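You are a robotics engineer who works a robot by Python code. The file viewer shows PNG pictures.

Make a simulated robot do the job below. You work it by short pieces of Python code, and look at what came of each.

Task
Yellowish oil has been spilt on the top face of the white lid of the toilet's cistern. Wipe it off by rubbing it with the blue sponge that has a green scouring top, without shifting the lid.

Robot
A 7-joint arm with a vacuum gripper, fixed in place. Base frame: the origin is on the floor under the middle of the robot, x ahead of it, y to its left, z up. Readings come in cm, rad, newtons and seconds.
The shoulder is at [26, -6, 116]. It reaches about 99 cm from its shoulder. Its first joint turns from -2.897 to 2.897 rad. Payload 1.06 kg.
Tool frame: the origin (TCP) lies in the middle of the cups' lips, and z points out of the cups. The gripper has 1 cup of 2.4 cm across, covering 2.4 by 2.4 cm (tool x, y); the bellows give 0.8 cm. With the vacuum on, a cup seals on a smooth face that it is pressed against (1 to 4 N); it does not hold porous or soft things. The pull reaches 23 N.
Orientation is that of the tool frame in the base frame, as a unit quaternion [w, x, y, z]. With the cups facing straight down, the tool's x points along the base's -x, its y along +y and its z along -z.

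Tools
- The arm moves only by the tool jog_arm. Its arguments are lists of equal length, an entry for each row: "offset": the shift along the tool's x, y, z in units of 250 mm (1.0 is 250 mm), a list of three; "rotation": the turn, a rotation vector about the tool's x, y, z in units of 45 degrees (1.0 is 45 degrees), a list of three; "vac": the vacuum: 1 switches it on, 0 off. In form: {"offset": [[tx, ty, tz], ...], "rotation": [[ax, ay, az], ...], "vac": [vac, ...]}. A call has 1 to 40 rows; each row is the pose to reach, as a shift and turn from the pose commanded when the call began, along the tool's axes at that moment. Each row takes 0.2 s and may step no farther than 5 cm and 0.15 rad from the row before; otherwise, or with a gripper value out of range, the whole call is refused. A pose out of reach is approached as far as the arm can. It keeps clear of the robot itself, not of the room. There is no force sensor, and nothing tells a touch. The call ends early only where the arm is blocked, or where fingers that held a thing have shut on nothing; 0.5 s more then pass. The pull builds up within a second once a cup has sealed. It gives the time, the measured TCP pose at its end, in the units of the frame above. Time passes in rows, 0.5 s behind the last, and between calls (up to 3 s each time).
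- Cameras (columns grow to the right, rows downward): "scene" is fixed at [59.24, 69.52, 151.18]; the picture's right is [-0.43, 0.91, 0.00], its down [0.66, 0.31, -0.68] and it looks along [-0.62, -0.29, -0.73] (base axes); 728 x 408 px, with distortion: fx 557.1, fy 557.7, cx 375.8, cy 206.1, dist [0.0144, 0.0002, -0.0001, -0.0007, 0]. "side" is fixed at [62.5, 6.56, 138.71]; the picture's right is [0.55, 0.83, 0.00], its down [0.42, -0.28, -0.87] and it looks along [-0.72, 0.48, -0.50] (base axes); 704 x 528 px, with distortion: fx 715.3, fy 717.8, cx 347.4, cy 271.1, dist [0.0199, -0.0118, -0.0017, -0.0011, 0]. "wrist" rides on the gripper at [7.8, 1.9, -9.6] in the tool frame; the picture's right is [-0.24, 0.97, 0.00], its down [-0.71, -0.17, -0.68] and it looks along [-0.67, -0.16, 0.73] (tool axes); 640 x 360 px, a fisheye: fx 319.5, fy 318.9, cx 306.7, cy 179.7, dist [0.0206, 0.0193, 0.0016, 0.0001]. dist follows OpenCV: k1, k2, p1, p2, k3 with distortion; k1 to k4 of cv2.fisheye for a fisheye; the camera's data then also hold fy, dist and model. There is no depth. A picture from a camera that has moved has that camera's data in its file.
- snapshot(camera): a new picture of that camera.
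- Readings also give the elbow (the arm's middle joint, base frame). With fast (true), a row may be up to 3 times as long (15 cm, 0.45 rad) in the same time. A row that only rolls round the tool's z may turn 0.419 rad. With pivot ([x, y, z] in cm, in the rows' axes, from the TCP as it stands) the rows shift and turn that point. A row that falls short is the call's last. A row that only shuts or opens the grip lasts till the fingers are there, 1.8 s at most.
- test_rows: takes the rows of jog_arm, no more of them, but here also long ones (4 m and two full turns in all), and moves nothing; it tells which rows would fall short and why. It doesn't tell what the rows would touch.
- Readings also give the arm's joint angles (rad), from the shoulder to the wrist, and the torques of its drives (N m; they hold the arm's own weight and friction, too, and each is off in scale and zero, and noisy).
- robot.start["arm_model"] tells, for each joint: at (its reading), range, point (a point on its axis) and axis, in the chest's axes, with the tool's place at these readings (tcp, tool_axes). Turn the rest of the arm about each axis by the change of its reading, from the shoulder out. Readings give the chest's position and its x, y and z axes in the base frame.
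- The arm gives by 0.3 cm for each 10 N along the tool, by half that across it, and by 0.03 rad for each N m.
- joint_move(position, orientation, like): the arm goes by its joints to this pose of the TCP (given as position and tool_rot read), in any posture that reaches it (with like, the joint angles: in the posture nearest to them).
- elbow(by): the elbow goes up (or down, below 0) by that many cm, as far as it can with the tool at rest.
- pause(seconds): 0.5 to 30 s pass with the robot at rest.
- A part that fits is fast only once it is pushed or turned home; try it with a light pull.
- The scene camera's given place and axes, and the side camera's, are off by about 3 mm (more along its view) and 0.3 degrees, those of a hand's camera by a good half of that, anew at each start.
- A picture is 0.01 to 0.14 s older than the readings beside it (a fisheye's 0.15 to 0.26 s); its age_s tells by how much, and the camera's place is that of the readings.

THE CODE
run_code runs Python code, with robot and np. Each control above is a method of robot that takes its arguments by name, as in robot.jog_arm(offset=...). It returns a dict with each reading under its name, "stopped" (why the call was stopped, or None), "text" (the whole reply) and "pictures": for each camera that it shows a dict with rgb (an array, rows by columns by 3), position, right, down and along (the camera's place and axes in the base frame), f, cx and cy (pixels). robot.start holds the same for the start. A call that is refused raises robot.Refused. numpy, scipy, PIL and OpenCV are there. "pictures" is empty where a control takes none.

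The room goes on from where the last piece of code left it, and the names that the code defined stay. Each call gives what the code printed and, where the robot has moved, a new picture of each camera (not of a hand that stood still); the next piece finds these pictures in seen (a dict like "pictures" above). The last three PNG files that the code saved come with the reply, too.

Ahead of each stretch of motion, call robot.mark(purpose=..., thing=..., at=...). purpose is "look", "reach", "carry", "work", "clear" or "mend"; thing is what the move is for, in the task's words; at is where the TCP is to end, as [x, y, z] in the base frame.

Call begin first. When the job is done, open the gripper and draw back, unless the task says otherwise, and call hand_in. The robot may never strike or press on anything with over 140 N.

Request:
begin()

```text
The code runs in /workdir/runs/start0.
clock: 0.0
position: [22.47, 41.7, 106.87]
tool_rot: [-0.001, 0.0, 1.0, 0.001]
joint angles: [-1.45, 0.421, 0.405, 2.065, -0.251, 0.702, 2.018]
joint torques: [-1.3, -18.12, 2.91, -7.77, -0.71, 0.11, 0.08]
elbow: [27.01, 14.02, 152.0]
chest position: [26.14, 0.13, 115.95]
chest axes: [[1.0, -0.0002, -0.0007], [0.0002, 1.0, -0.0006], [0.0007, 0.0006, 1.0]]
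at 0 s; pictures: scene, wrist, side
```

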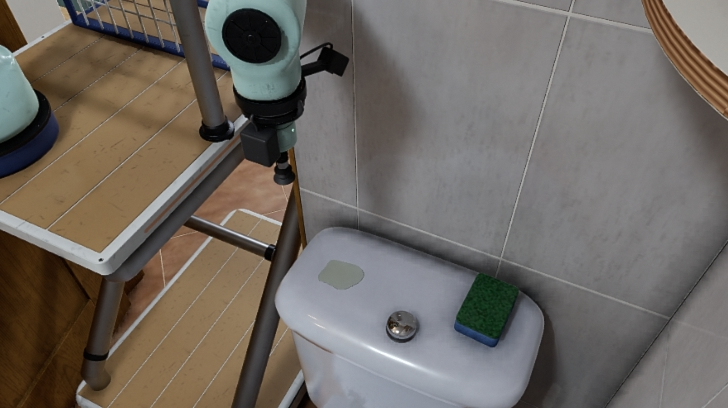

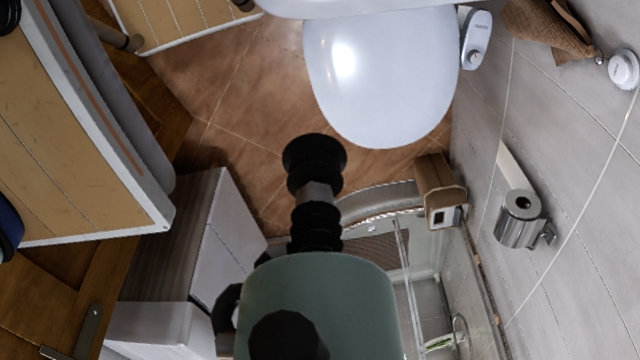

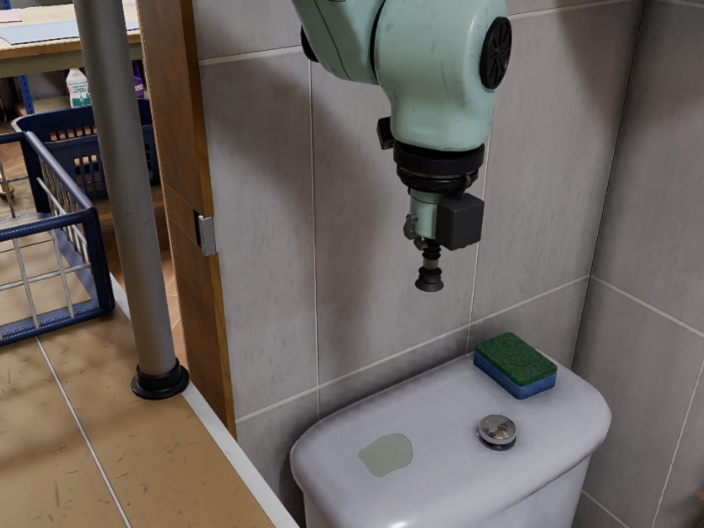

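```python
import cv2, numpy as np
from PIL import Image
print(robot.start.keys())
print(robot.start['text'])
print(robot.start['arm_model'])
P=robot.start['pictures']
for k,v in P.items():
    print(k,{a:b for a,b in v.items() if a!='rgb'})
def crop(img,x0,y0,x1,y1,s,name):
    c=cv2.resize(img[y0:y1,x0:x1],None,fx=s,fy=s,interpolation=cv2.INTER_CUBIC)
    Image.fromarray(c).save(name)
crop(P['scene']['rgb'],260,208,560,408,4,'a.png')
crop(P['side']['rgb'],280,308,630,528,4,'b.png')
print([m for m in dir(robot) if not m.startswith('_')])
```

```text
dict_keys(['stopped', 'text', 'clock', 'position', 'tool_rot', 'joint angles', 'joint torques', 'elbow', 'chest position', 'chest axes', 'pictures', 'arm_model'])
clock: 0.0
position: [22.47, 41.7, 106.87]
tool_rot: [-0.001, 0.0, 1.0, 0.001]
joint angles: [-1.45, 0.421, 0.405, 2.065, -0.251, 0.702, 2.018]
joint torques: [-1.3, -18.12, 2.91, -7.77, -0.71, 0.11, 0.08]
elbow: [27.01, 14.02, 152.0]
chest position: [26.14, 0.13, 115.95]
chest axes: [[1.0, -0.0002, -0.0007], [0.0002, 1.0, -0.0006], [0.0007, 0.0006, 1.0]]
{'at': [-1.45037, 0.42028, 0.40509, 2.06525, -0.2515, 0.70232, 2.01743], 'range': [[-2.86234, 2.86234], [-1.46608, 2.05949], [-2.56563, 2.56563], [0.03491, 2.56563], [-2.86234, 2.86234], [-2.00713, 2.00713], [-3.00197, 3.00197]], 'point': [[-0.07, -6.06, -14.95], [-0.08, -6.07, 0.05], [0.52, -1.06, 11.37], [0.77, 14.13, 36.32], [-2.87, 24.03, 29.84], [-3.67, 41.51, 10.83], [-3.66, 41.52, 3.83]], 'axis': [[0.0007, 0.0006, -1.0], [-0.9928, 0.1202, -0.0006], [0.0484, 0.4044, 0.9133], [-0.9557, -0.2469, 0.16], [-0.2784, 0.5832, -0.7631], [-0.902, -0.4317, -0.0009], [0.0007, 0.0007, -1.0]], 'slides': [False, False, False, False, False, False, False], 'tcp': [-3.65, 41.53, -8.97], 'tool_axes': [[-1.0, 0.0002, -0.0007],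 [0.0002, 1.0, 0.0007], [0.0007, 0.0007, -1.0]]}
scene {'position': array([ 59.24,  69.52, 151.18]), 'right': array([-0.4254,  0.905 ,  0.    ]), 'down': array([ 0.6626,  0.3114, -0.6812]), 'along': array([-0.6165, -0.2898, -0.7321]), 'f': 557.1, 'cx': 375.8, 'cy': 206.1, 'fy': 557.7, 'dist': array([ 0.0144,  0.0002, -0.0001, -0.0007,  0.    ]), 'model': 'radial', 'age_s': 0.056}
wrist {'position': array([ 14.72,  43.63, 116.47]), 'right': array([ 0.2347,  0.9721, -0.0014]), 'down': array([ 0.7088, -0.1701,  0.6846]), 'along': array([ 0.6652, -0.1617, -0.7289]), 'f': 319.5, 'cx': 306.7, 'cy': 179.7, 'fy': 318.9, 'dist': array([0.0206, 0.0193, 0.0016, 0.0001]), 'model': 'fisheye', 'age_s': 0.188}
side {'position': array([ 62.5 ,   6.56, 138.71]), 'right': array([0.5512, 0.8344, 0.    ]), 'down': array([ 0.4177, -0.2759, -0.8657]), 'along': array([-0.7223,  0.4772, -0.5006]), 'f': 715.3, 'cx': 347.4, 'cy': 271.1, 'fy': 717.8, 'dist': array([ 0.0199, -0.0118, -0.0017, -0.0011,  0.    ]), 'model': 'radial', 'age_s': 0.053}
['Refused', 'start']
at 0 s; pictures: a.png, b.png
```

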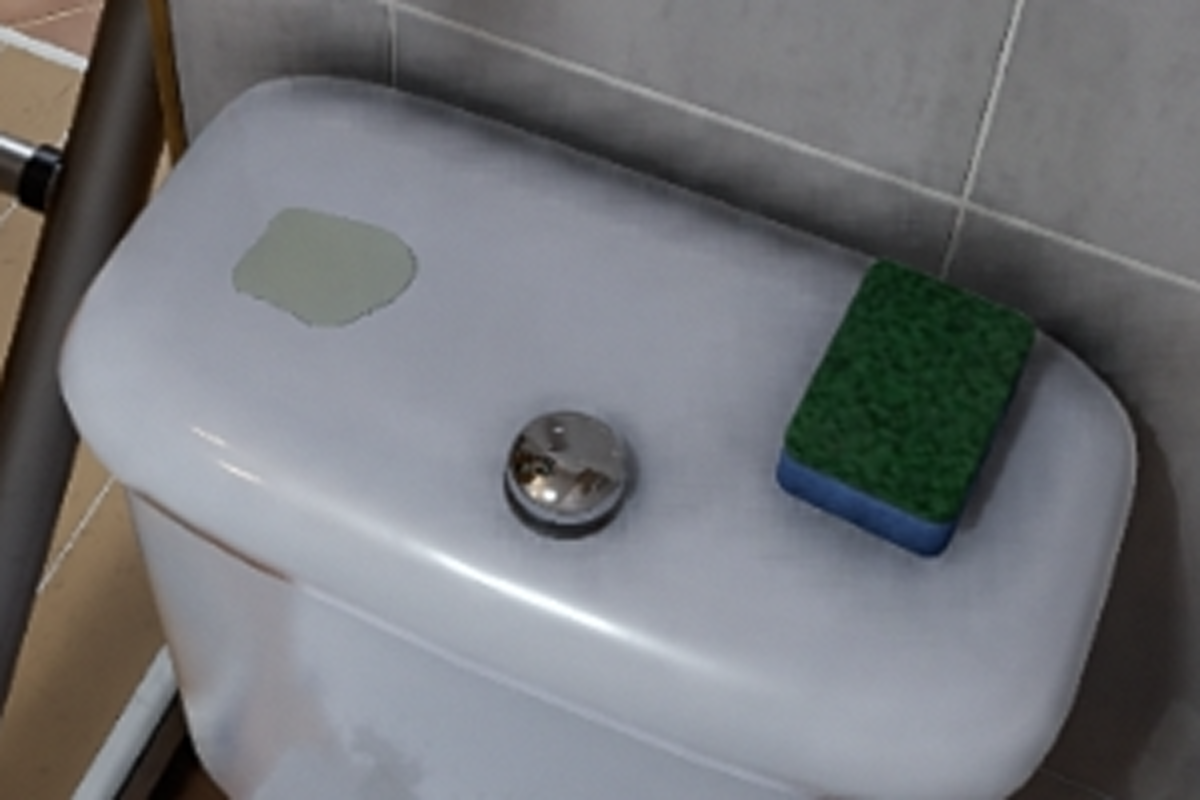

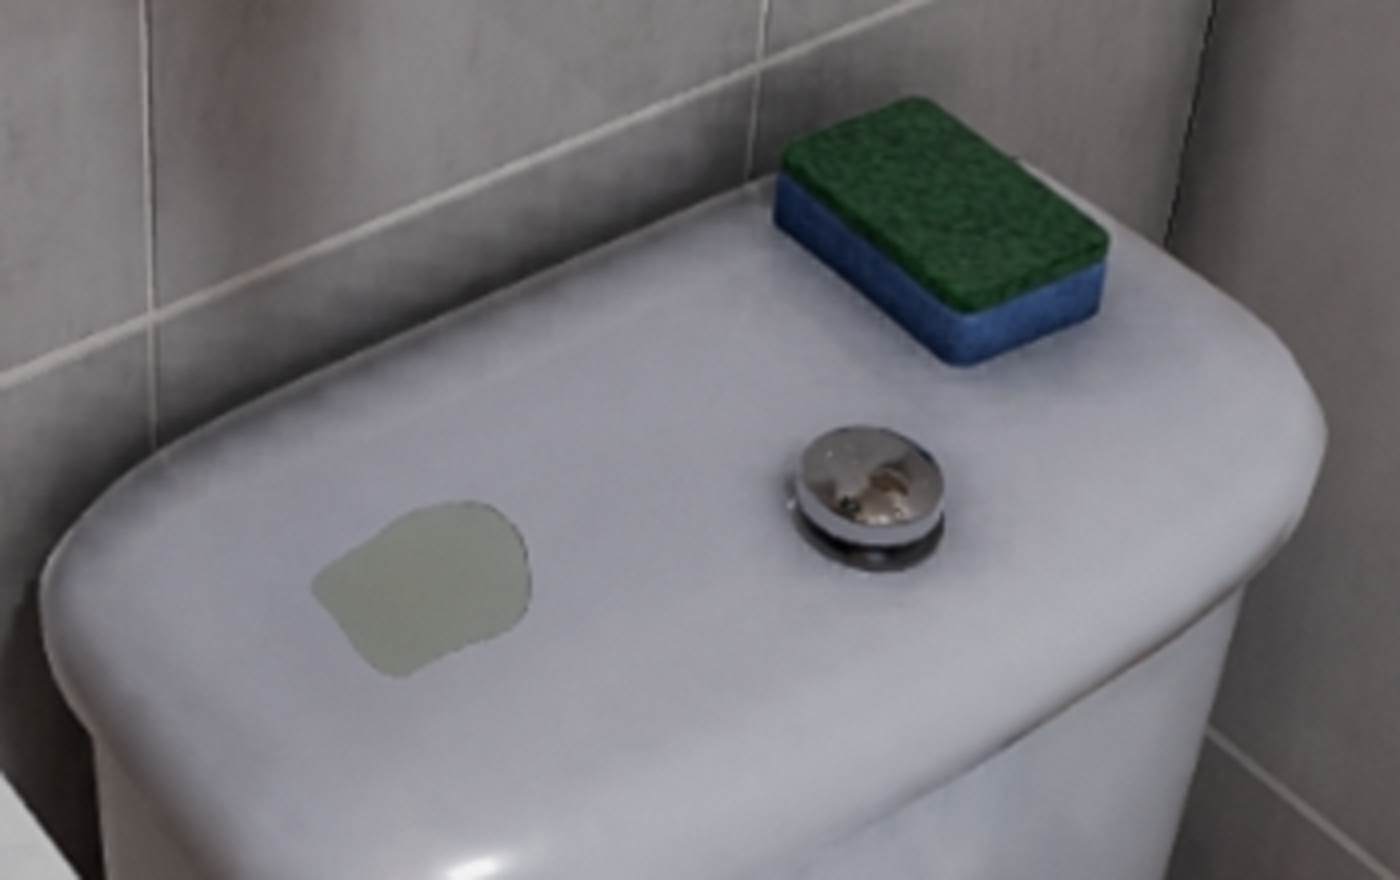

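```python
def K(c): return np.array([[c['f'],0,c['cx']],[0,c['fy'],c['cy']],[0,0,1.]])
def Rm(c): return np.array([c['right'],c['down'],c['along']])
def ray(c,uv):
    uv=np.array(uv,float).reshape(-1,1,2)
    if c['model']=='fisheye': n=cv2.fisheye.undistortPoints(uv,K(c),np.array(c['dist'],float))
    else: n=cv2.undistortPoints(uv,K(c),np.array(c['dist'],float))
    n=n.reshape(-1,2); d=np.c_[n,np.ones(len(n))]@Rm(c)
    return d/np.linalg.norm(d,axis=1,keepdims=True)
def proj(c,X):
    X=np.array(X,float).reshape(-1,3); Y=(X-c['position'])@Rm(c).T
    if c['model']=='fisheye':
        r=np.hypot(Y[:,0],Y[:,1]); th=np.arctan2(r,Y[:,2]); k=c['dist']
        td=th*(1+k[0]*th**2+k[1]*th**4+k[2]*th**6+k[3]*th**8)
        return np.c_[c['cx']+c['f']*td*Y[:,0]/r,c['cy']+c['fy']*td*Y[:,1]/r]
    x=Y[:,0]/Y[:,2];y=Y[:,1]/Y[:,2];r2=x*x+y*y;k1,k2,p1,p2,k3=c['dist']
    g=1+k1*r2+k2*r2**2+k3*r2**3
    return np.c_[c['cx']+c['f']*(x*g+2*p1*x*y+p2*(r2+2*x*x)),c['cy']+c['fy']*(y*g+p1*(r2+2*y*y)+2*p2*x*y)]
def tri(*obs):
    A=np.zeros((3,3));b=np.zeros(3)
    for c,uv in obs:
        d=ray(c,uv)[0];M=np.eye(3)-np.outer(d,d);A+=M;b+=M@c['position']
    X=np.linalg.solve(A,b)
    return X.round(2),[np.round(proj(c,X)[0]-uv,1) for c,uv in obs]
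def onz(c,uv,z):
    d=ray(c,uv);return c['position']+d*((z-c['position'][2])/d[:,2])[:,None]
def avg(cam,n=8):
    L=[robot.snapshot(camera=cam)['pictures'][cam] for i in range(n)]
    c=dict(L[0]);c['rgb']=np.mean([l['rgb'] for l in L],0).round().astype(np.uint8);return c
S0=avg('scene');D0=avg('side')
a=lambda x,y:(260+(x+.5)/4-.5,208+(y+.5)/4-.5)
b=lambda x,y:(280+(x+.5)/4-.5,308+(y+.5)/4-.5)
for n,p,q in [('sp back-left',a(877,256),b(775,155)),('sp back right',a(1040,320),b(915,90)),('front right',a(950,526),b(1115,237)),('front left',a(780,445),b(962,298)),('front left bottom',a(776,484),b(960,372)),('button',a(568,462),b(871,476)),('oil1',a(284,209),b(311,586)),('oil2',a(234,283),b(398,677))]:
    print(n,tri((S0,p),(D0,q)))
print('cup',tri((S0,(284.5,179)),(D0,(429.5,286))))
print(proj(S0,robot.start['position']),proj(D0,robot.start['position']))
def ortho(c,z,xr=(-5,35),yr=(30,85),s=20):
    xs=np.arange(xr[0],xr[1],1/s);ys=np.arange(yr[0],yr[1],1/s)
    Y,X=np.meshgrid(ys,xs)
    uv=proj(c,np.c_[X.ravel(),Y.ravel(),np.full(X.size,z)]).astype(np.float32)
    return cv2.remap(c['rgb'],uv[:,0].reshape(X.shape),uv[:,1].reshape(X.shape),cv2.INTER_CUBIC)
crop(S0['rgb'],220,30,370,200,6,'a.png')
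crop(D0['rgb'],360,110,510,310,5,'b.png')
```

```text
sp back-left (array([ 7.84, 62.38, 83.31]), [array([-0.2,  1. ]), array([-0.7, -1. ])])
sp back right (array([ 7.98, 68.64, 83.44]), [array([-0. ,  0.1]), array([-0. , -0.1])])
front right (array([17.39, 68.09, 83.44]), [array([ 0.1, -0.6]), array([0.5, 0.6])])
front left (array([16.97, 61.82, 83.55]), [array([ 0.1, -0.4]), array([0.3, 0.4])])
front left bottom (array([17.05, 61.96, 80.83]), [array([-0.2,  0.8]), array([-0.6, -0.8])])
button (array([20.12, 55.15, 82.27]), [array([-0.1,  0.2]), array([-0.2, -0.3])])
oil1 (array([13.61, 40.16, 80.82]), [array([-0.1,  0.4]), array([-0.3, -0.5])])
oil2 (array([17.7 , 40.18, 80.9 ]), [array([-0.2,  0.9]), array([-0.7, -1.1])])
cup (array([ 22.9 ,  41.05, 107.21]), [array([-0.1,  0.5]), array([-0.4, -0.6])])
[[291.6511483  180.98483678]] [[431.61579106 284.45728235]]
at 0 s; pictures: a.png, b.png
```

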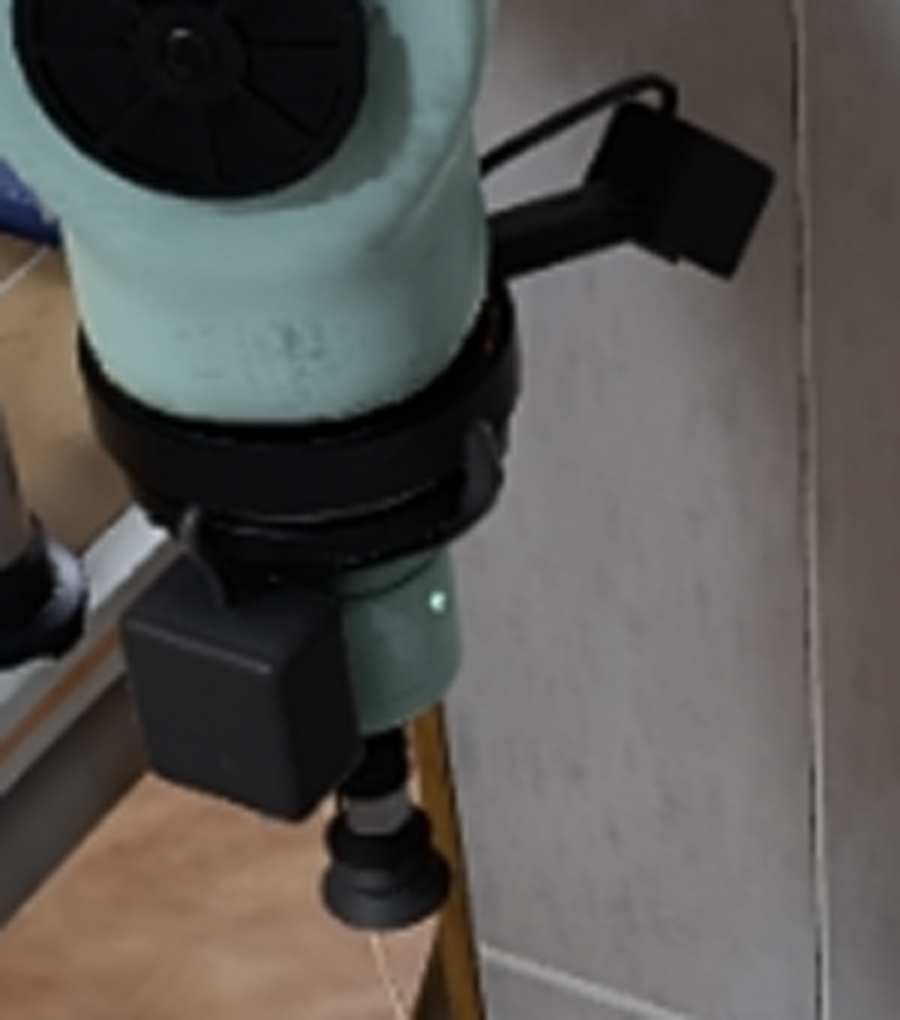

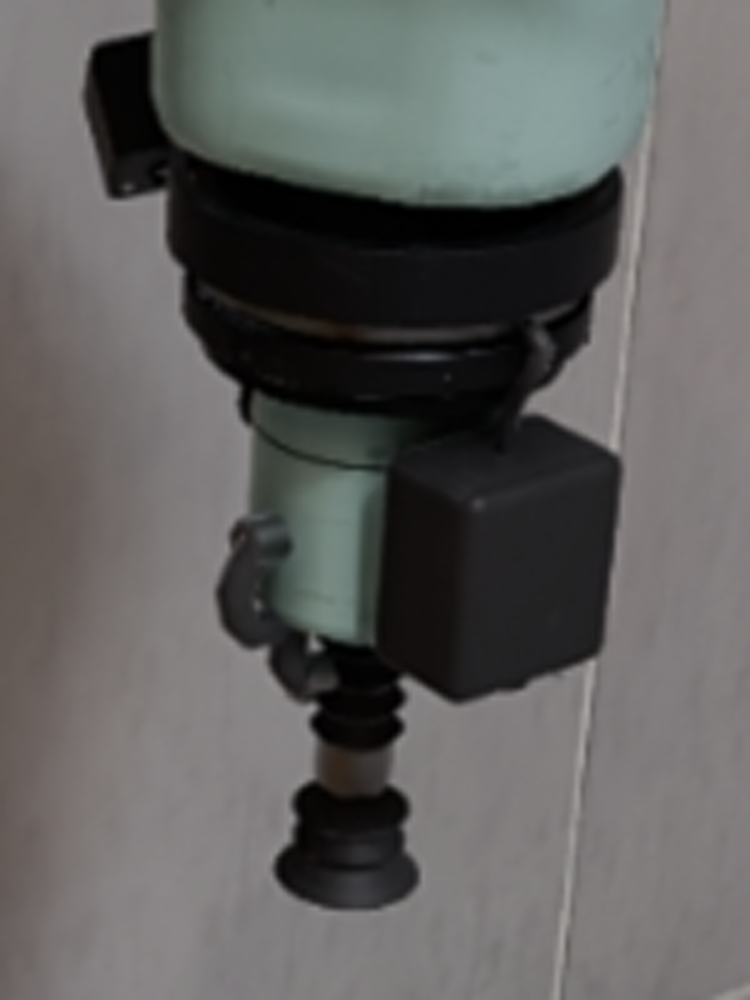

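```python
def grid(im,xr=(-5,35),yr=(30,85),s=20,step=5):
    im=im.copy()
    for x in range(int(np.ceil(xr[0]/step))*step,int(xr[1]),step):
        r=int((x-xr[0])*s);cv2.line(im,(0,r),(im.shape[1],r),(255,255,0),1);cv2.putText(im,str(x),(2,r+14),0,.5,(255,0,0),1)
    for y in range(int(np.ceil(yr[0]/step))*step,int(yr[1]),step):
        r=int((y-yr[0])*s);cv2.line(im,(r,0),(r,im.shape[0]),(255,255,0),1);cv2.putText(im,str(y),(r+2,im.shape[0]-5),0,.5,(255,0,0),1)
    return im
kw=dict(xr=(-5,35),yr=(25,82))
Image.fromarray(grid(ortho(S0,80.8,**kw),**kw)).save('a.png')
Image.fromarray(grid(ortho(D0,80.8,**kw),**kw)).save('b.png')
print('wall',tri((S0,a(964,202)),(D0,b(759,65))),tri((S0,a(391,2)),(D0,b(151,318))))
print('corner',tri((S0,(669,319)),(D0,(590,276))))
print('wall up',tri((S0,(569,13)),(D0,(498,18))))
print('cup',tri((S0,(220+387/6-.4,30+880/6-.4)),(D0,(360+347/5-.4,110+872/5-.4))))
```

```text
wall (array([ 4.51, 64.64, 84.05]), [array([-0.1,  0.5]), array([-0.3, -0.5])]) (array([ 4.58, 40.47, 84.11]), [array([-0.1,  0.6]), array([-0.4, -0.7])])
corner (array([ 4.7 , 88.7 , 83.85]), [array([-0.1,  0.7]), array([-0.4, -0.5])])
wall up (array([  3.9 ,  64.83, 123.44]), [array([-0. ,  0.3]), array([-0.1, -0.3])])
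cup (array([ 22.83,  40.99, 107.46]), [array([-0.2,  1.1]), array([-0.8, -1.3])])
at 0 s; pictures: a.png, b.png
```

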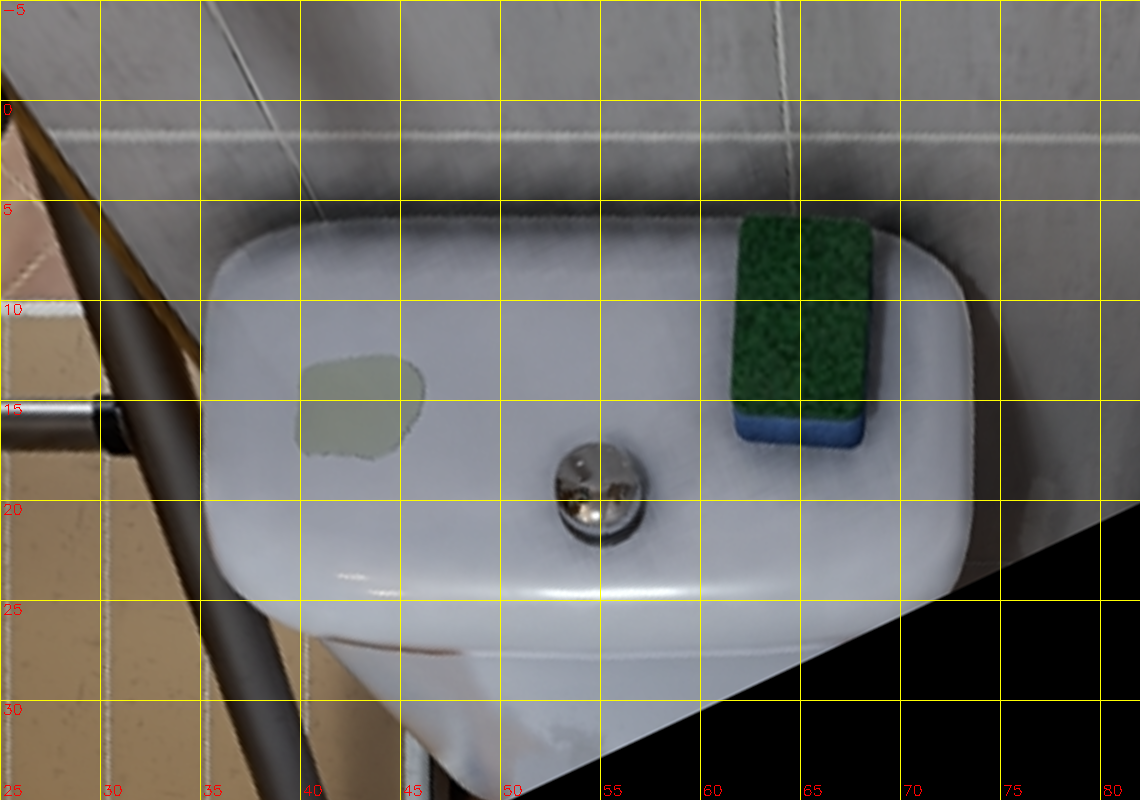

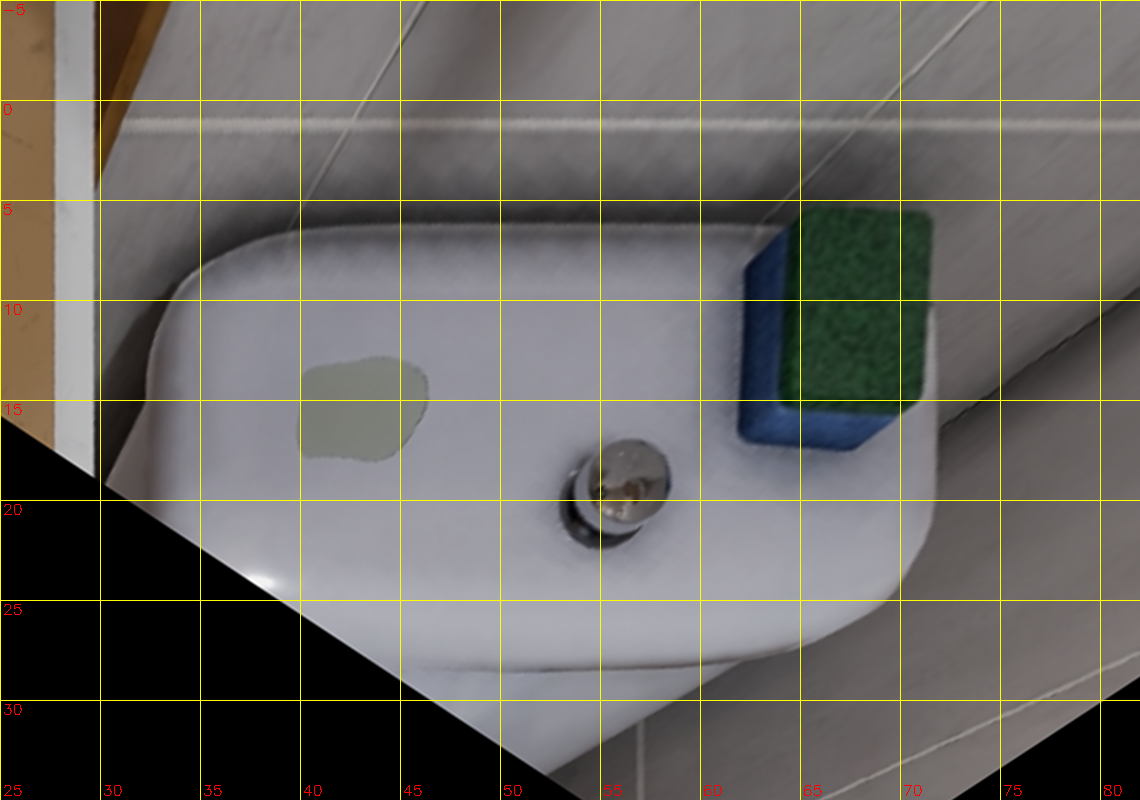

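```python
from scipy.spatial.transform import Rotation as Rot
AM=robot.start['arm_model'];CP=np.array(robot.start['chest position']);CA=np.array(robot.start['chest axes'])
def fk(q):
    R=np.eye(3);t=np.zeros(3);pts=[];axs=[];Ts=[]
    for i in range(7):
        p=np.array(AM['point'][i]);ax=np.array(AM['axis'][i]);ax=ax/np.linalg.norm(ax)
        pts.append(R@p+t);axs.append(R@ax)
        Ri=Rot.from_rotvec(ax*(q[i]-AM['at'][i])).as_matrix()
        t=R@(p-Ri@p)+t;R=R@Ri;Ts.append((R.copy(),t.copy()))
    tcp=R@np.array(AM['tcp'])+t;TA=R@np.array(AM['tool_axes']).T
    return np.array(pts)@CA+CP,np.array(axs)@CA,tcp@CA+CP,CA.T@TA
q0=robot.start['joint angles']
pts,axs,tcp,TA=fk(q0);print(pts,axs,tcp)
def drawcrop(c,x0,y0,x1,y1,s,name,marks=(),gamma=.7):
    im=cv2.resize(c['rgb'][y0:y1,x0:x1],None,fx=s,fy=s,interpolation=cv2.INTER_CUBIC)
    im=(255*(im/255.)**gamma).astype(np.uint8)
    for X,l in marks:
        u=(proj(c,X)[0]-[x0,y0]+.5)*s-.5
        if np.abs(u).max()<5000:
            u=tuple(int(round(k)) for k in u);cv2.circle(im,u,3,(255,0,0),-1);cv2.putText(im,l,(u[0]+3,u[1]-4),0,.5,(255,255,0),1)
    Image.fromarray(im).save(name)
mk=[(pts[5]+axs[5]*t,str(t)) for t in range(-6,15,2)]+[(pts[5]-axs[4]*t,'f'+str(t)) for t in range(2,20,2)]+[(tcp,'tcp'),(P['wrist']['position'],'cam')]
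drawcrop(D0,260,0,540,200,4,'a.png',mk);drawcrop(S0,160,0,400,200,5,'b.png',mk)
print('pole',tri((S0,(217,130)),(D0,(160,382))))
print('cap',tri((S0,(250,38)),(D0,(498,53))))
```

```text
[[ 26.058323    -5.938956   101.003685  ]
 [ 26.05882063  -5.93995418 116.003698  ]
 [ 26.67058646  -0.91542082 127.31663055]
 [ 26.94922356  14.30730791 152.24638628]
 [ 23.31081429  24.20282573 145.75864915]
 [ 22.50859503  41.66049609 126.72822584]
 [ 22.5099124   41.66397515 119.72820957]] [[ 1.19999949e-07 -1.39999940e-07 -1.00000042e+00]
 [-9.92682013e-01  1.20759467e-01  2.28388553e-05]
 [ 4.93494084e-02  4.05572801e-01  9.12730094e-01]
 [-9.55777887e-01 -2.46074600e-01  1.61048675e-01]
 [-2.78622983e-01  5.82582889e-01 -7.63522607e-01]
 [-9.02477355e-01 -4.30737820e-01  6.21426080e-04]
 [-5.41157232e-04 -2.30779731e-04 -1.00000025e+00]] [ 22.50402729  41.66205945 106.92819781]
pole (array([10.63, 20.51, 97.88]), [array([-0.1,  1.1]), array([-0.9, -1.6])])
cap (array([ 26.42,  42.74, 127.05]), [array([0., 1.]), array([-0.4, -1.1])])
at 0 s; pictures: a.png, b.png
```

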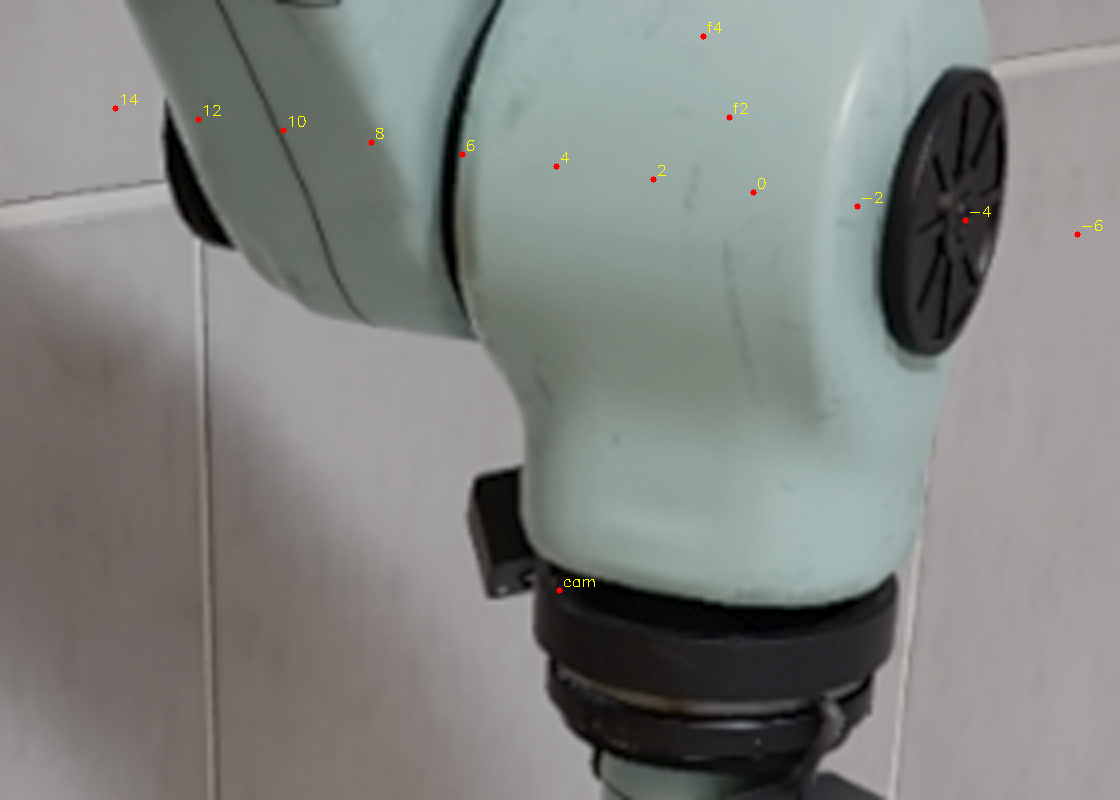

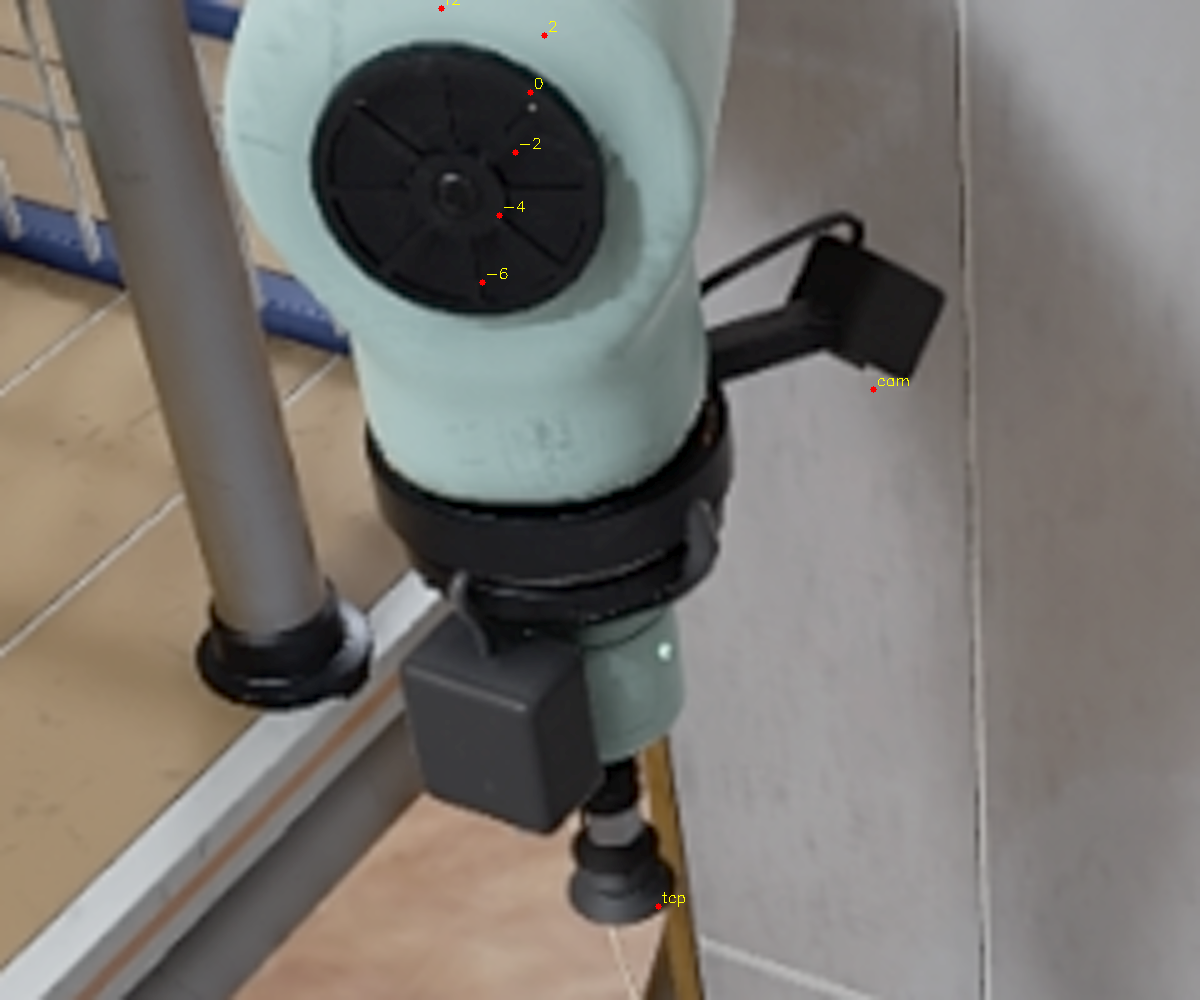

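```python
from scipy.optimize import least_squares
RNG=np.array(AM['range'])
Rt=np.array([[0,1,0],[1,0,0],[0,0,-1.]]).T  # columns: tool axes
def ik(p,R,seed,j5=None):
    def f(q):
        _,_,t,A=fk(q)
        r=list(t-p)+list(30*Rot.from_matrix(A@R.T).as_rotvec())+list(.02*(q-seed))
        if j5 is not None:r.append(10*(q[4]-j5))
        return r
    s=least_squares(f,np.array(seed,float),bounds=(RNG[:,0],RNG[:,1]));return s.x,s.cost
def spheres(q):
    pts,axs,t,A=fk(q);W=pts[5];L=[]
    L+=[('wrist',W,5.5),('fl',pts[6],4.8),('bulge',W+axs[5]*7,5.2),('bulge2',W+axs[5]*6.5-axs[4]*8,5.2),('bulge3',W+axs[5]*4-axs[4]*16,6)]
    L+=[('fore',W-axs[4]*k,6) for k in (16,20,25,30,35)]+[('elbow',pts[3],10)]
    L+=[('cam',t+A@np.array([8.7,2.1,-11.2]),3),('box',t+A@np.array([-3.8,0,-8]),3),('cup',t+A@np.array([0,0,-1]),1.4)]
    return L
def clear(q):
    L=spheres(q)
    w=min((p[0]-r-4.0,n) for n,p,r in L)
    po=min((np.hypot(p[0]-10.3,p[1]-21.2)-r-1.7,n) for n,p,r in L)
    sh=min((np.hypot(max(np.hypot(p[0]-4,p[1]-89)-SHR,0),max(SHZ-2-p[2],0))-r,n) for n,p,r in L)
    tb=min((np.hypot(max(p[1]-25,0),max(p[2]-97.5,0))-r,n) for n,p,r in L)
    return [(round(a,1),b) for a,b in (w,po,sh,tb)]
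for z in (122,126,130,134,138):
    E=onz(S0,[(643,2),(655,35),(680,75),(726,116)],z);print(z,E[:,:2].round(1).tolist(),np.hypot(E[:,0]-4.3,E[:,1]-88.7).round(1))
print('table',onz(S0,[(106,272),(245,125)],97.3),onz(D0,[(298,527),(115,278)],97.3))
SHR,SHZ=22,126
for j5 in (2.75,2.6,2.45,2.3):
    for p in ([12.5,65.9,92],[12.3,65.9,82],[12,52,82],[15,41,82]):
        q,c=ik(np.array(p),Rt,np.array([-1.5,1,.5,1.2,j5,-1,.5]),j5);print(j5,p,q.round(2),round(c,4),fk(q)[0][3].round(0),clear(q))
```

```text
122 [[-4.7, 71.3], [1.8, 73.2], [8.1, 76.1], [12.9, 80.1]] [19.6 15.7 13.2 12.1]
126 [[4.0, 71.0], [9.7, 72.7], [15.1, 75.2], [19.2, 78.7]] [17.7 16.8 17.3 18. ]
130 [[12.8, 70.8], [17.6, 72.2], [22.1, 74.3], [25.6, 77.2]] [19.8 21.1 22.9 24.2]
134 [[21.6, 70.6], [25.4, 71.7], [29.2, 73.4], [31.9, 75.8]] [25.1 27.1 29.2 30.5]
138 [[30.3, 70.3], [33.3, 71.2], [36.2, 72.5], [38.3, 74.3]] [31.9 33.9 35.7 36.9]
table [[37.12246833 23.78754765 97.3       ]
 [ 7.07812103 22.96210533 97.3       ]] [[ 31.20299101  23.01567373  97.3       ]
 [-10.44953986  23.17268158  97.3       ]]
2.75 [12.5, 65.9, 92] [-1.52  1.24  0.36  0.87  2.75 -1.08  0.27] 0.0 [ 27.  34. 126.] [(np.float64(3.0), 'wrist'), (np.float64(9.3), 'elbow'), (np.float64(7.0), 'wrist'), (np.float64(19.8), 'elbow')]
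2.75 [12.3, 65.9, 82] [-1.55  1.42  0.33  0.77  2.75 -1.    0.25] 0.0001 [ 26.  35. 119.] [(np.float64(2.8), 'wrist'), (np.float64(9.3), 'elbow'), (np.float64(14.9), 'fore'), (np.float64(13.6), 'elbow')]
2.75 [12, 52, 82] [-1.55  1.12  0.23  1.49  2.75 -0.58  0.41] 0.0001 [ 26.  33. 131.] [(np.float64(2.5), 'wrist'), (np.float64(8.0), 'elbow'), (np.float64(19.5), 'bulge3'), (np.float64(20.0), 'fore')]
2.75 [15, 41, 82] [-1.56  0.98  0.13  1.89  2.75 -0.29  0.44] 0.0002 [ 26.  31. 136.] [(np.float64(5.5), 'wrist'), (np.float64(6.3), 'fore'), (np.float64(25.9), 'bulge3'), (np.float64(9.2), 'box')]
2.6 [12.5, 65.9, 92] [-1.48  1.28  0.51  0.84  2.6  -1.12  0.32] 0.0001 [ 28.  35. 125.] [(np.float64(3.0), 'wrist'), (np.float64(10.4), 'elbow'), (np.float64(7.0), 'wrist'), (np.float64(18.8), 'elbow')]
2.6 [12.3, 65.9, 82] [-1.51  1.45  0.46  0.74  2.6  -1.04  0.3 ] 0.0001 [ 27.  36. 118.] [(np.float64(2.8), 'wrist'), (np.float64(10.1), 'elbow'), (np.float64(15.5), 'fore'), (np.float64(12.7), 'elbow')]
2.6 [12, 52, 82] [-1.49  1.15  0.34  1.46  2.6  -0.63  0.51] 0.0001 [ 28.  33. 130.] [(np.float64(2.5), 'wrist'), (np.float64(9.7), 'elbow'), (np.float64(19.5), 'bulge2'), (np.float64(19.6), 'fore')]
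2.6 [15, 41, 82] [-1.52  0.99  0.2   1.87  2.6  -0.33  0.57] 0.0002 [ 27.  31. 135.] [(np.float64(5.5), 'wrist'), (np.float64(7.2), 'fore'), (np.float64(25.9), 'bulge3'), (np.float64(9.2), 'box')]
2.45 [12.5, 65.9, 92] [-1.44  1.32  0.65  0.82  2.45 -1.17  0.37] 0.0001 [ 29.  35. 123.] [(np.float64(3.0), 'wrist'), (np.float64(11.5), 'elbow'), (np.float64(7.0), 'wrist'), (np.float64(17.6), 'elbow')]
2.45 [12.3, 65.9, 82] [-1.48  1.48  0.6   0.72  2.45 -1.08  0.34] 0.0001 [ 28.  36. 116.] [(np.float64(2.8), 'wrist'), (np.float64(10.8), 'elbow'), (np.float64(15.9), 'bulge2'), (np.float64(11.7), 'elbow')]
2.45 [12, 52, 82] [-1.43  1.18  0.45  1.44  2.45 -0.68  0.61] 0.0 [ 30.  34. 128.] [(np.float64(2.5), 'wrist'), (np.float64(11.4), 'fore'), (np.float64(19.5), 'bulge2'), (np.float64(19.1), 'fore')]
2.45 [15, 41, 82] [-1.46  1.01  0.29  1.84  2.45 -0.39  0.7 ] 0.0002 [ 29.  31. 135.] [(np.float64(5.5), 'wrist'), (np.float64(8.7), 'fore'), (np.float64(26.0), 'bulge2'), (np.float64(9.2), 'box')]
2.3 [12.5, 65.9, 92] [-1.4   1.36  0.8   0.79  2.3  -1.22  0.41] 0.0001 [ 30.  35. 122.] [(np.float64(3.0), 'wrist'), (np.float64(12.4), 'elbow'), (np.float64(7.0), 'wrist'), (np.float64(16.3), 'elbow')]
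2.3 [12.3, 65.9, 82] [-1.45  1.52  0.74  0.69  2.3  -1.12  0.38] 0.0001 [ 28.  36. 115.] [(np.float64(2.8), 'wrist'), (np.float64(11.4), 'elbow'), (np.float64(16.2), 'bulge2'), (np.float64(10.6), 'elbow')]
2.3 [12, 52, 82] [-1.36  1.23  0.57  1.41  2.3  -0.75  0.69] 0.0 [ 32.  34. 127.] [(np.float64(2.5), 'wrist'), (np.float64(13.3), 'fore'), (np.float64(19.5), 'bulge2'), (np.float64(18.5), 'fore')]
2.3 [15, 41, 82] [-1.4   1.04  0.38  1.82  2.3  -0.45  0.82] 0.0002 [ 31.  31. 134.] [(np.float64(5.5), 'wrist'), (np.float64(10.0), 'fore'), (np.float64(25.7), 'bulge2'), (np.float64(9.2), 'box')]
at 0 s; pictures: none, as the robot has not moved
```

```python
for tgt in ([12.6,65.7,90],[13.5,65.5,90]):
    q1,c=ik(np.array(tgt),Rt,np.array([-1.5,1,.5,1.2,2.45,-1,.5]),2.45);print(q1.round(3))
    for s in np.linspace(0,1,16):
        q=np.array(q0)*(1-s)+q1*s;print(round(s,2),fk(q)[2].round(1),[(float(a),b) for a,b in clear(q)])
```

```text
[-1.44   1.341  0.638  0.82   2.45  -1.141  0.369]
0.0 [ 22.5  41.7 106.9] [(6.8, 'cam'), (6.3, 'elbow'), (22.0, 'cam'), (18.3, 'cup')]
0.07 [ 18.6  45.3 105.9] [(5.2, 'cam'), (5.8, 'elbow'), (18.9, 'cam'), (20.9, 'cup')]
0.13 [ 15.3  49.2 105.5] [(4.0, 'cam'), (5.6, 'elbow'), (15.8, 'cam'), (23.4, 'box')]
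0.2 [ 12.7  53.3 105.4] [(3.2, 'cam'), (5.6, 'elbow'), (12.9, 'cam'), (25.4, 'box')]
0.27 [ 11.   57.4 105.6] [(2.7, 'cam'), (5.8, 'elbow'), (10.2, 'cam'), (27.0, 'fl')]
0.33 [ 10.3  61.3 105.7] [(2.6, 'cam'), (6.2, 'elbow'), (7.8, 'cam'), (27.1, 'wrist')]
0.4 [ 10.4  64.7 105.5] [(2.8, 'cam'), (6.7, 'elbow'), (5.8, 'cam'), (27.3, 'wrist')]
0.47 [ 11.2  67.6 104.8] [(3.2, 'cam'), (7.3, 'elbow'), (4.5, 'cam'), (26.6, 'fore')]
0.53 [ 12.3  69.7 103.6] [(3.8, 'cam'), (8.0, 'elbow'), (4.4, 'cam'), (25.8, 'fore')]
0.6 [ 13.7  71.1 101.9] [(4.5, 'cam'), (8.6, 'elbow'), (5.0, 'bulge'), (25.3, 'fore')]
0.67 [14.8 71.5 99.8] [(3.6, 'wrist'), (9.3, 'elbow'), (4.4, 'bulge'), (25.0, 'fore')]
0.73 [15.6 71.2 97.4] [(2.8, 'wrist'), (9.9, 'elbow'), (4.4, 'bulge'), (24.7, 'fore')]
0.8 [15.8 70.3 95. ] [(2.3, 'wrist'), (10.4, 'elbow'), (5.0, 'bulge'), (23.1, 'elbow')]
0.87 [15.3 68.9 92.8] [(2.2, 'wrist'), (10.9, 'elbow'), (6.2, 'bulge'), (21.0, 'elbow')]
0.93 [14.2 67.3 91.1] [(2.4, 'wrist'), (11.3, 'elbow'), (7.7, 'bulge'), (18.9, 'elbow')]
1.0 [12.6 65.7 90. ] [(3.1, 'wrist'), (11.6, 'elbow'), (9.0, 'wrist'), (16.8, 'elbow')]
[-1.422  1.331  0.635  0.845  2.45  -1.129  0.365]
0.0 [ 22.5  41.7 106.9] [(6.8, 'cam'), (6.3, 'elbow'), (22.0, 'cam'), (18.3, 'cup')]
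0.07 [ 18.7  45.2 105.9] [(5.3, 'cam'), (5.9, 'elbow'), (18.9, 'cam'), (20.8, 'cup')]
0.13 [ 15.5  49.1 105.4] [(4.1, 'cam'), (5.7, 'elbow'), (16.0, 'cam'), (23.3, 'box')]
0.2 [ 13.   53.1 105.4] [(3.4, 'cam'), (5.7, 'elbow'), (13.1, 'cam'), (25.2, 'box')]
0.27 [ 11.4  57.1 105.5] [(3.0, 'cam'), (5.9, 'elbow'), (10.4, 'cam'), (26.8, 'fl')]
0.33 [ 10.7  61.  105.5] [(2.9, 'cam'), (6.4, 'elbow'), (8.0, 'cam'), (27.0, 'wrist')]
0.4 [ 10.8  64.4 105.3] [(3.2, 'cam'), (6.9, 'elbow'), (6.1, 'cam'), (27.1, 'wrist')]
0.47 [ 11.7  67.3 104.6] [(3.6, 'cam'), (7.5, 'elbow'), (4.8, 'cam'), (26.5, 'fore')]
0.53 [ 12.9  69.4 103.5] [(4.3, 'cam'), (8.2, 'elbow'), (4.7, 'cam'), (25.8, 'fore')]
0.6 [ 14.3  70.7 101.8] [(5.1, 'cam'), (8.9, 'elbow'), (5.4, 'bulge'), (25.3, 'fore')]
0.67 [15.5 71.2 99.7] [(4.3, 'wrist'), (9.6, 'elbow'), (4.8, 'bulge'), (25.0, 'fore')]
0.73 [16.3 70.9 97.3] [(3.5, 'wrist'), (10.2, 'elbow'), (4.8, 'bulge'), (24.7, 'fore')]
0.8 [16.5 70.  94.9] [(3.1, 'wrist'), (10.8, 'elbow'), (5.4, 'bulge'), (23.4, 'elbow')]
0.87 [16.1 68.7 92.7] [(3.0, 'wrist'), (11.3, 'elbow'), (6.5, 'bulge'), (21.3, 'elbow')]
0.93 [15.  67.1 91. ] [(3.3, 'wrist'), (11.8, 'elbow'), (7.9, 'bulge'), (19.2, 'elbow')]
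1.0 [13.5 65.5 90. ] [(4.0, 'wrist'), (12.1, 'elbow'), (9.1, 'wrist'), (17.1, 'elbow')]
at 0 s; pictures: none, as the robot has not moved
```

```python
tgt=[15.0,64.5,88.5]
q1,c=ik(np.array(tgt),Rt,np.array([-1.5,1,.5,1.2,2.45,-1,.5]),2.45)
cl=np.array([[a for a,b in clear(np.array(q0)*(1-s)+q1*s)] for s in np.linspace(0,1,41)]);print(q1,cl.min(0))
def quat(R):
    x,y,z,w=Rot.from_matrix(R).as_quat();return [float(w),float(x),float(y),float(z)]
assert cl.min()>3
robot.mark(purpose='reach',thing='blue sponge with a green scouring top',at=tgt)
r=robot.joint_move(position=tgt,orientation=quat(Rt),like=[float(v) for v in q1]);print(r['text'])
```

```text
[-1.39025703  1.32067996  0.61686274  0.91728899  2.45000104 -1.07369233
  0.36920053] [ 3.6  5.8  6.1 17.4]
Traceback (most recent call last):
  File "code7", line 9, in <module>
    r=robot.joint_move(position=tgt,orientation=quat(Rt),like=[float(v) for v in q1]);print(r['text'])
Refused: it found no way there; nothing moved
at 0 s; pictures: scene, wrist, side
```

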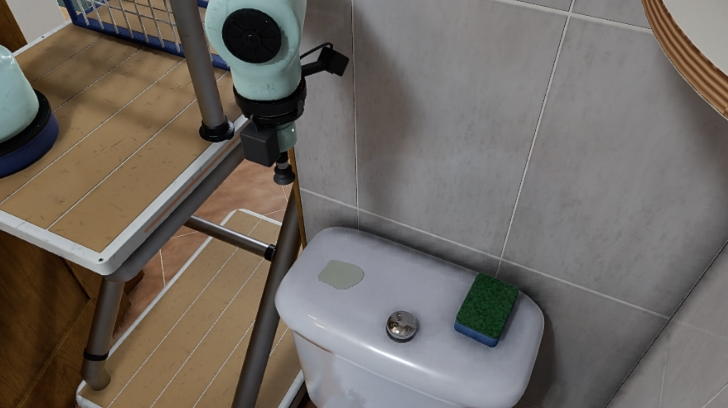

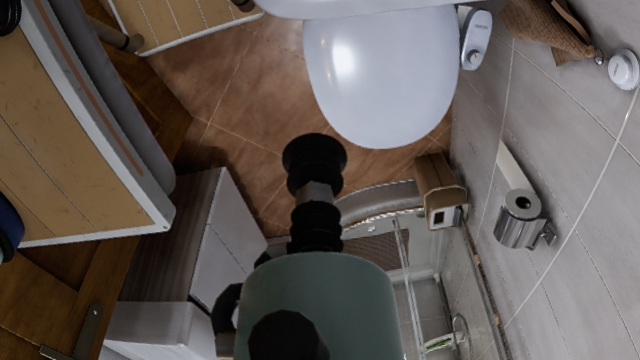

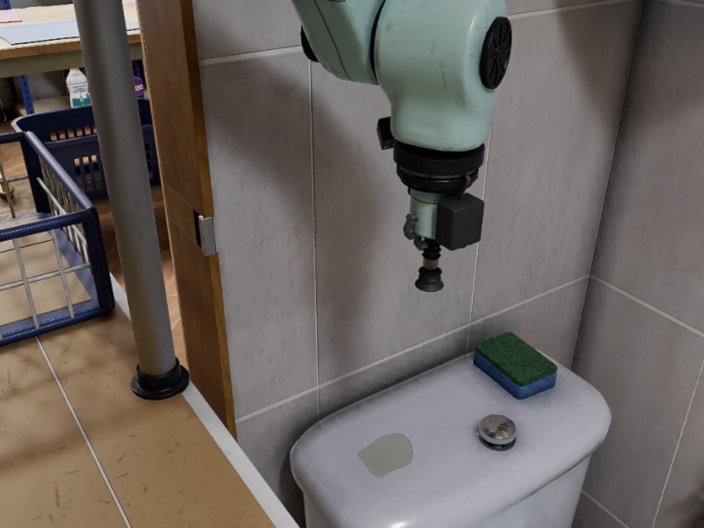

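```python
def q2R(q): return Rot.from_quat([q[1],q[2],q[3],q[0]]).as_matrix()
p0=np.array(robot.start['position']);R0=q2R(robot.start['tool_rot'])
def rows(pc,Rc,Ps,Rs,vac=0):
    off=[(Rc.T@(np.array(p)-pc)/25).tolist() for p in Ps]
    rot=[(Rot.from_matrix(Rc.T@R).as_rotvec()/(np.pi/4)).tolist() for R in Rs]
    return dict(offset=off,rotation=rot,vac=[vac]*len(off))
def pathinfo(tgt,R,j5,j7=.5):
    tgt=np.array(tgt,float)
    q1,c=ik(tgt,R,np.array([-1.5,1,.5,1.2,j5,-1,j7]),j5)
    Q=[np.array(q0)*(1-s)+q1*s for s in np.linspace(0,1,41)]
    cl=np.array([[a for a,b in clear(q)] for q in Q]).min(0)
    T=np.array([fk(q)[2] for q in Q]);d=tgt-p0;s=np.clip((T-p0)@d/(d@d),0,1)
    dev=np.linalg.norm(T-p0-s[:,None]*d,axis=1).max()
    dev2=np.linalg.norm(T-p0-np.linspace(0,1,41)[:,None]*d,axis=1).max()
    tilt=max(np.degrees(np.arccos(np.clip(-fk(q)[3][2,2],-1,1))) for q in Q)
    return q1.round(2),round(c,4),cl,dev.round(1),dev2.round(1),round(tilt)
for t in ([15,64.5,88.5],[16,60,90],[17.5,55,93],[18,50,92],[19,46,90]):
    for j5 in (2.45,2.1):
        print(t,pathinfo(t,Rt,j5))
print(robot.test_rows(**rows(p0,R0,[tgt],[Rt]))['text'])
print(robot.test_rows(**rows(p0,R0,[tgt],[R0]))['text'])
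print(quat(Rt))
```

```text
[15, 64.5, 88.5] (array([-1.39,  1.32,  0.62,  0.92,  2.45, -1.07,  0.37]), np.float64(0.0), array([ 3.6,  5.8,  6.1, 17.4]), np.float64(13.4), np.float64(16.0), 53)
[15, 64.5, 88.5] (array([-1.31,  1.44,  0.95,  0.87,  2.1 , -1.21,  0.47]), np.float64(0.0001), array([ 0.8,  5.9,  4.8, 13.9]), np.float64(16.4), np.float64(19.2), 57)
[16, 60, 90] (array([-1.33,  1.19,  0.6 ,  1.18,  2.45, -0.96,  0.44]), np.float64(0.0), array([ 4.7,  6. ,  8.8, 18.3]), np.float64(11.1), np.float64(13.4), 48)
[16, 60, 90] (array([-1.21,  1.33,  0.94,  1.13,  2.1 , -1.13,  0.58]), np.float64(0.0001), array([ 2.6,  6.1,  7.8, 17.3]), np.float64(13.5), np.float64(16.1), 53)
[17.5, 55, 93] (array([-1.25,  1.05,  0.6 ,  1.42,  2.45, -0.88,  0.49]), np.float64(0.0), array([ 5.5,  6.2, 11.2, 18.3]), np.float64(9.4), np.float64(11.4), 45)
[17.5, 55, 93] (array([-1.11,  1.22,  0.95,  1.38,  2.1 , -1.08,  0.67]), np.float64(0.0001), array([ 3.9,  6.3, 10.4, 18.3]), np.float64(11.3), np.float64(14.0), 49)
[18, 50, 92] (array([-1.24,  0.98,  0.56,  1.62,  2.45, -0.76,  0.55]), np.float64(0.0001), array([ 6. ,  6.3, 14.8, 18.3]), np.float64(8.7), np.float64(9.6), 41)
[18, 50, 92] (array([-1.07,  1.14,  0.9 ,  1.57,  2.1 , -0.97,  0.75]), np.float64(0.0001), array([ 5. ,  6.3, 14. , 18.3]), np.float64(10.5), np.float64(12.0), 45)
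[19, 46, 90] (array([-1.25,  0.94,  0.48,  1.76,  2.45, -0.63,  0.57]), np.float64(0.0001), array([ 6.5,  6.3, 17.8, 14.2]), np.float64(8.0), np.float64(8.2), 37)
[19, 46, 90] (array([-1.06,  1.09,  0.81,  1.71,  2.1 , -0.84,  0.8 ]), np.float64(0.0001), array([ 5.8,  6.3, 16.9, 14.2]), np.float64(9.9), np.float64(10.4), 41)
would fall short: row 1 (row 1: the arm would meet the robot's body; short by 5.4 cm and 0.279 rad; another posture of the arm reaches the last pose)
every row is in reach
[0.0, 0.7071067811865475, 0.7071067811865475, 0.0]
at 0 s; pictures: scene, wrist, side
```

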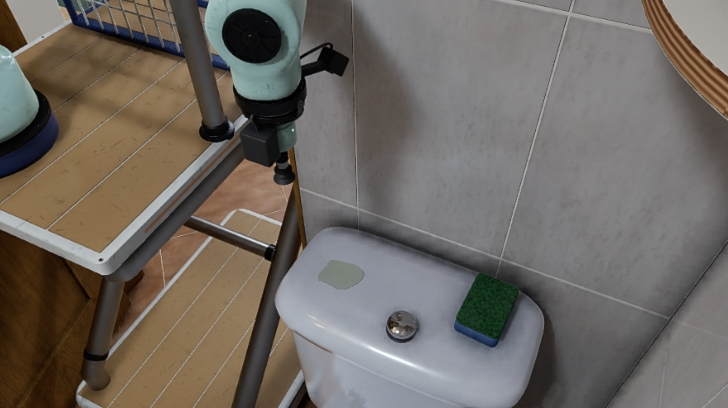

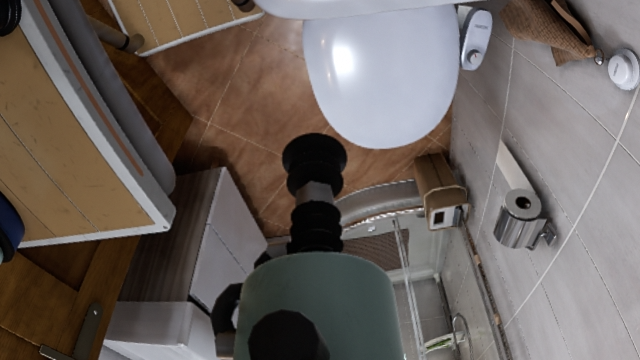

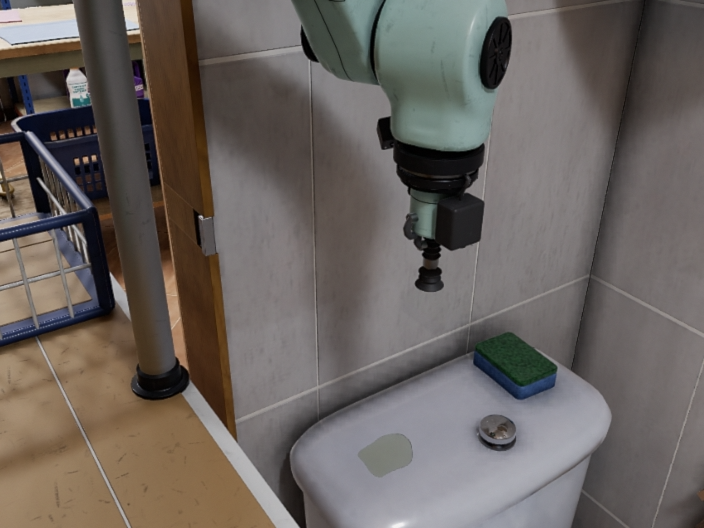

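```python
for t,j5 in (([15.5,63,91],2.55),([16,60,91],2.5),([17,58,93],2.5),([17.5,55,95],2.5),([19,52,97],2.45)):
    q1,c,cl,*_=pathinfo(t,Rt,j5);print(t,q1,cl)
    if cl.min()<3.5: continue
    robot.mark(purpose='reach',thing='blue sponge with a green scouring top',at=t)
    try:
        r=robot.joint_move(position=t,orientation=quat(Rt),like=[float(v) for v in q1]);print(r['text']);break
    except robot.Refused as e: print('refused',e)
```

```text
[15.5, 63, 91] [-1.39  1.22  0.53  1.04  2.55 -1.02  0.36] [ 4.6  5.8  6.7 18.3]
clock: 4.3
position: [15.6, 63.14, 90.99]
tool_rot: [-0.001, 0.708, 0.706, 0.002]
joint angles: [-1.374, 1.225, 0.572, 1.04, 2.505, -1.03, 0.379]
joint torques: [-1.33, -30.99, 6.82, -7.64, 0.53, 0.09, 0.07]
elbow: [31.74, 33.77, 126.81]
chest position: [26.03, 0.24, 115.95]
chest axes: [[1.0, 0.0, -0.0007], [0.0, 1.0, -0.0012], [0.0007, 0.0012, 1.0]]
at 4 s; pictures: scene, wrist, side
```

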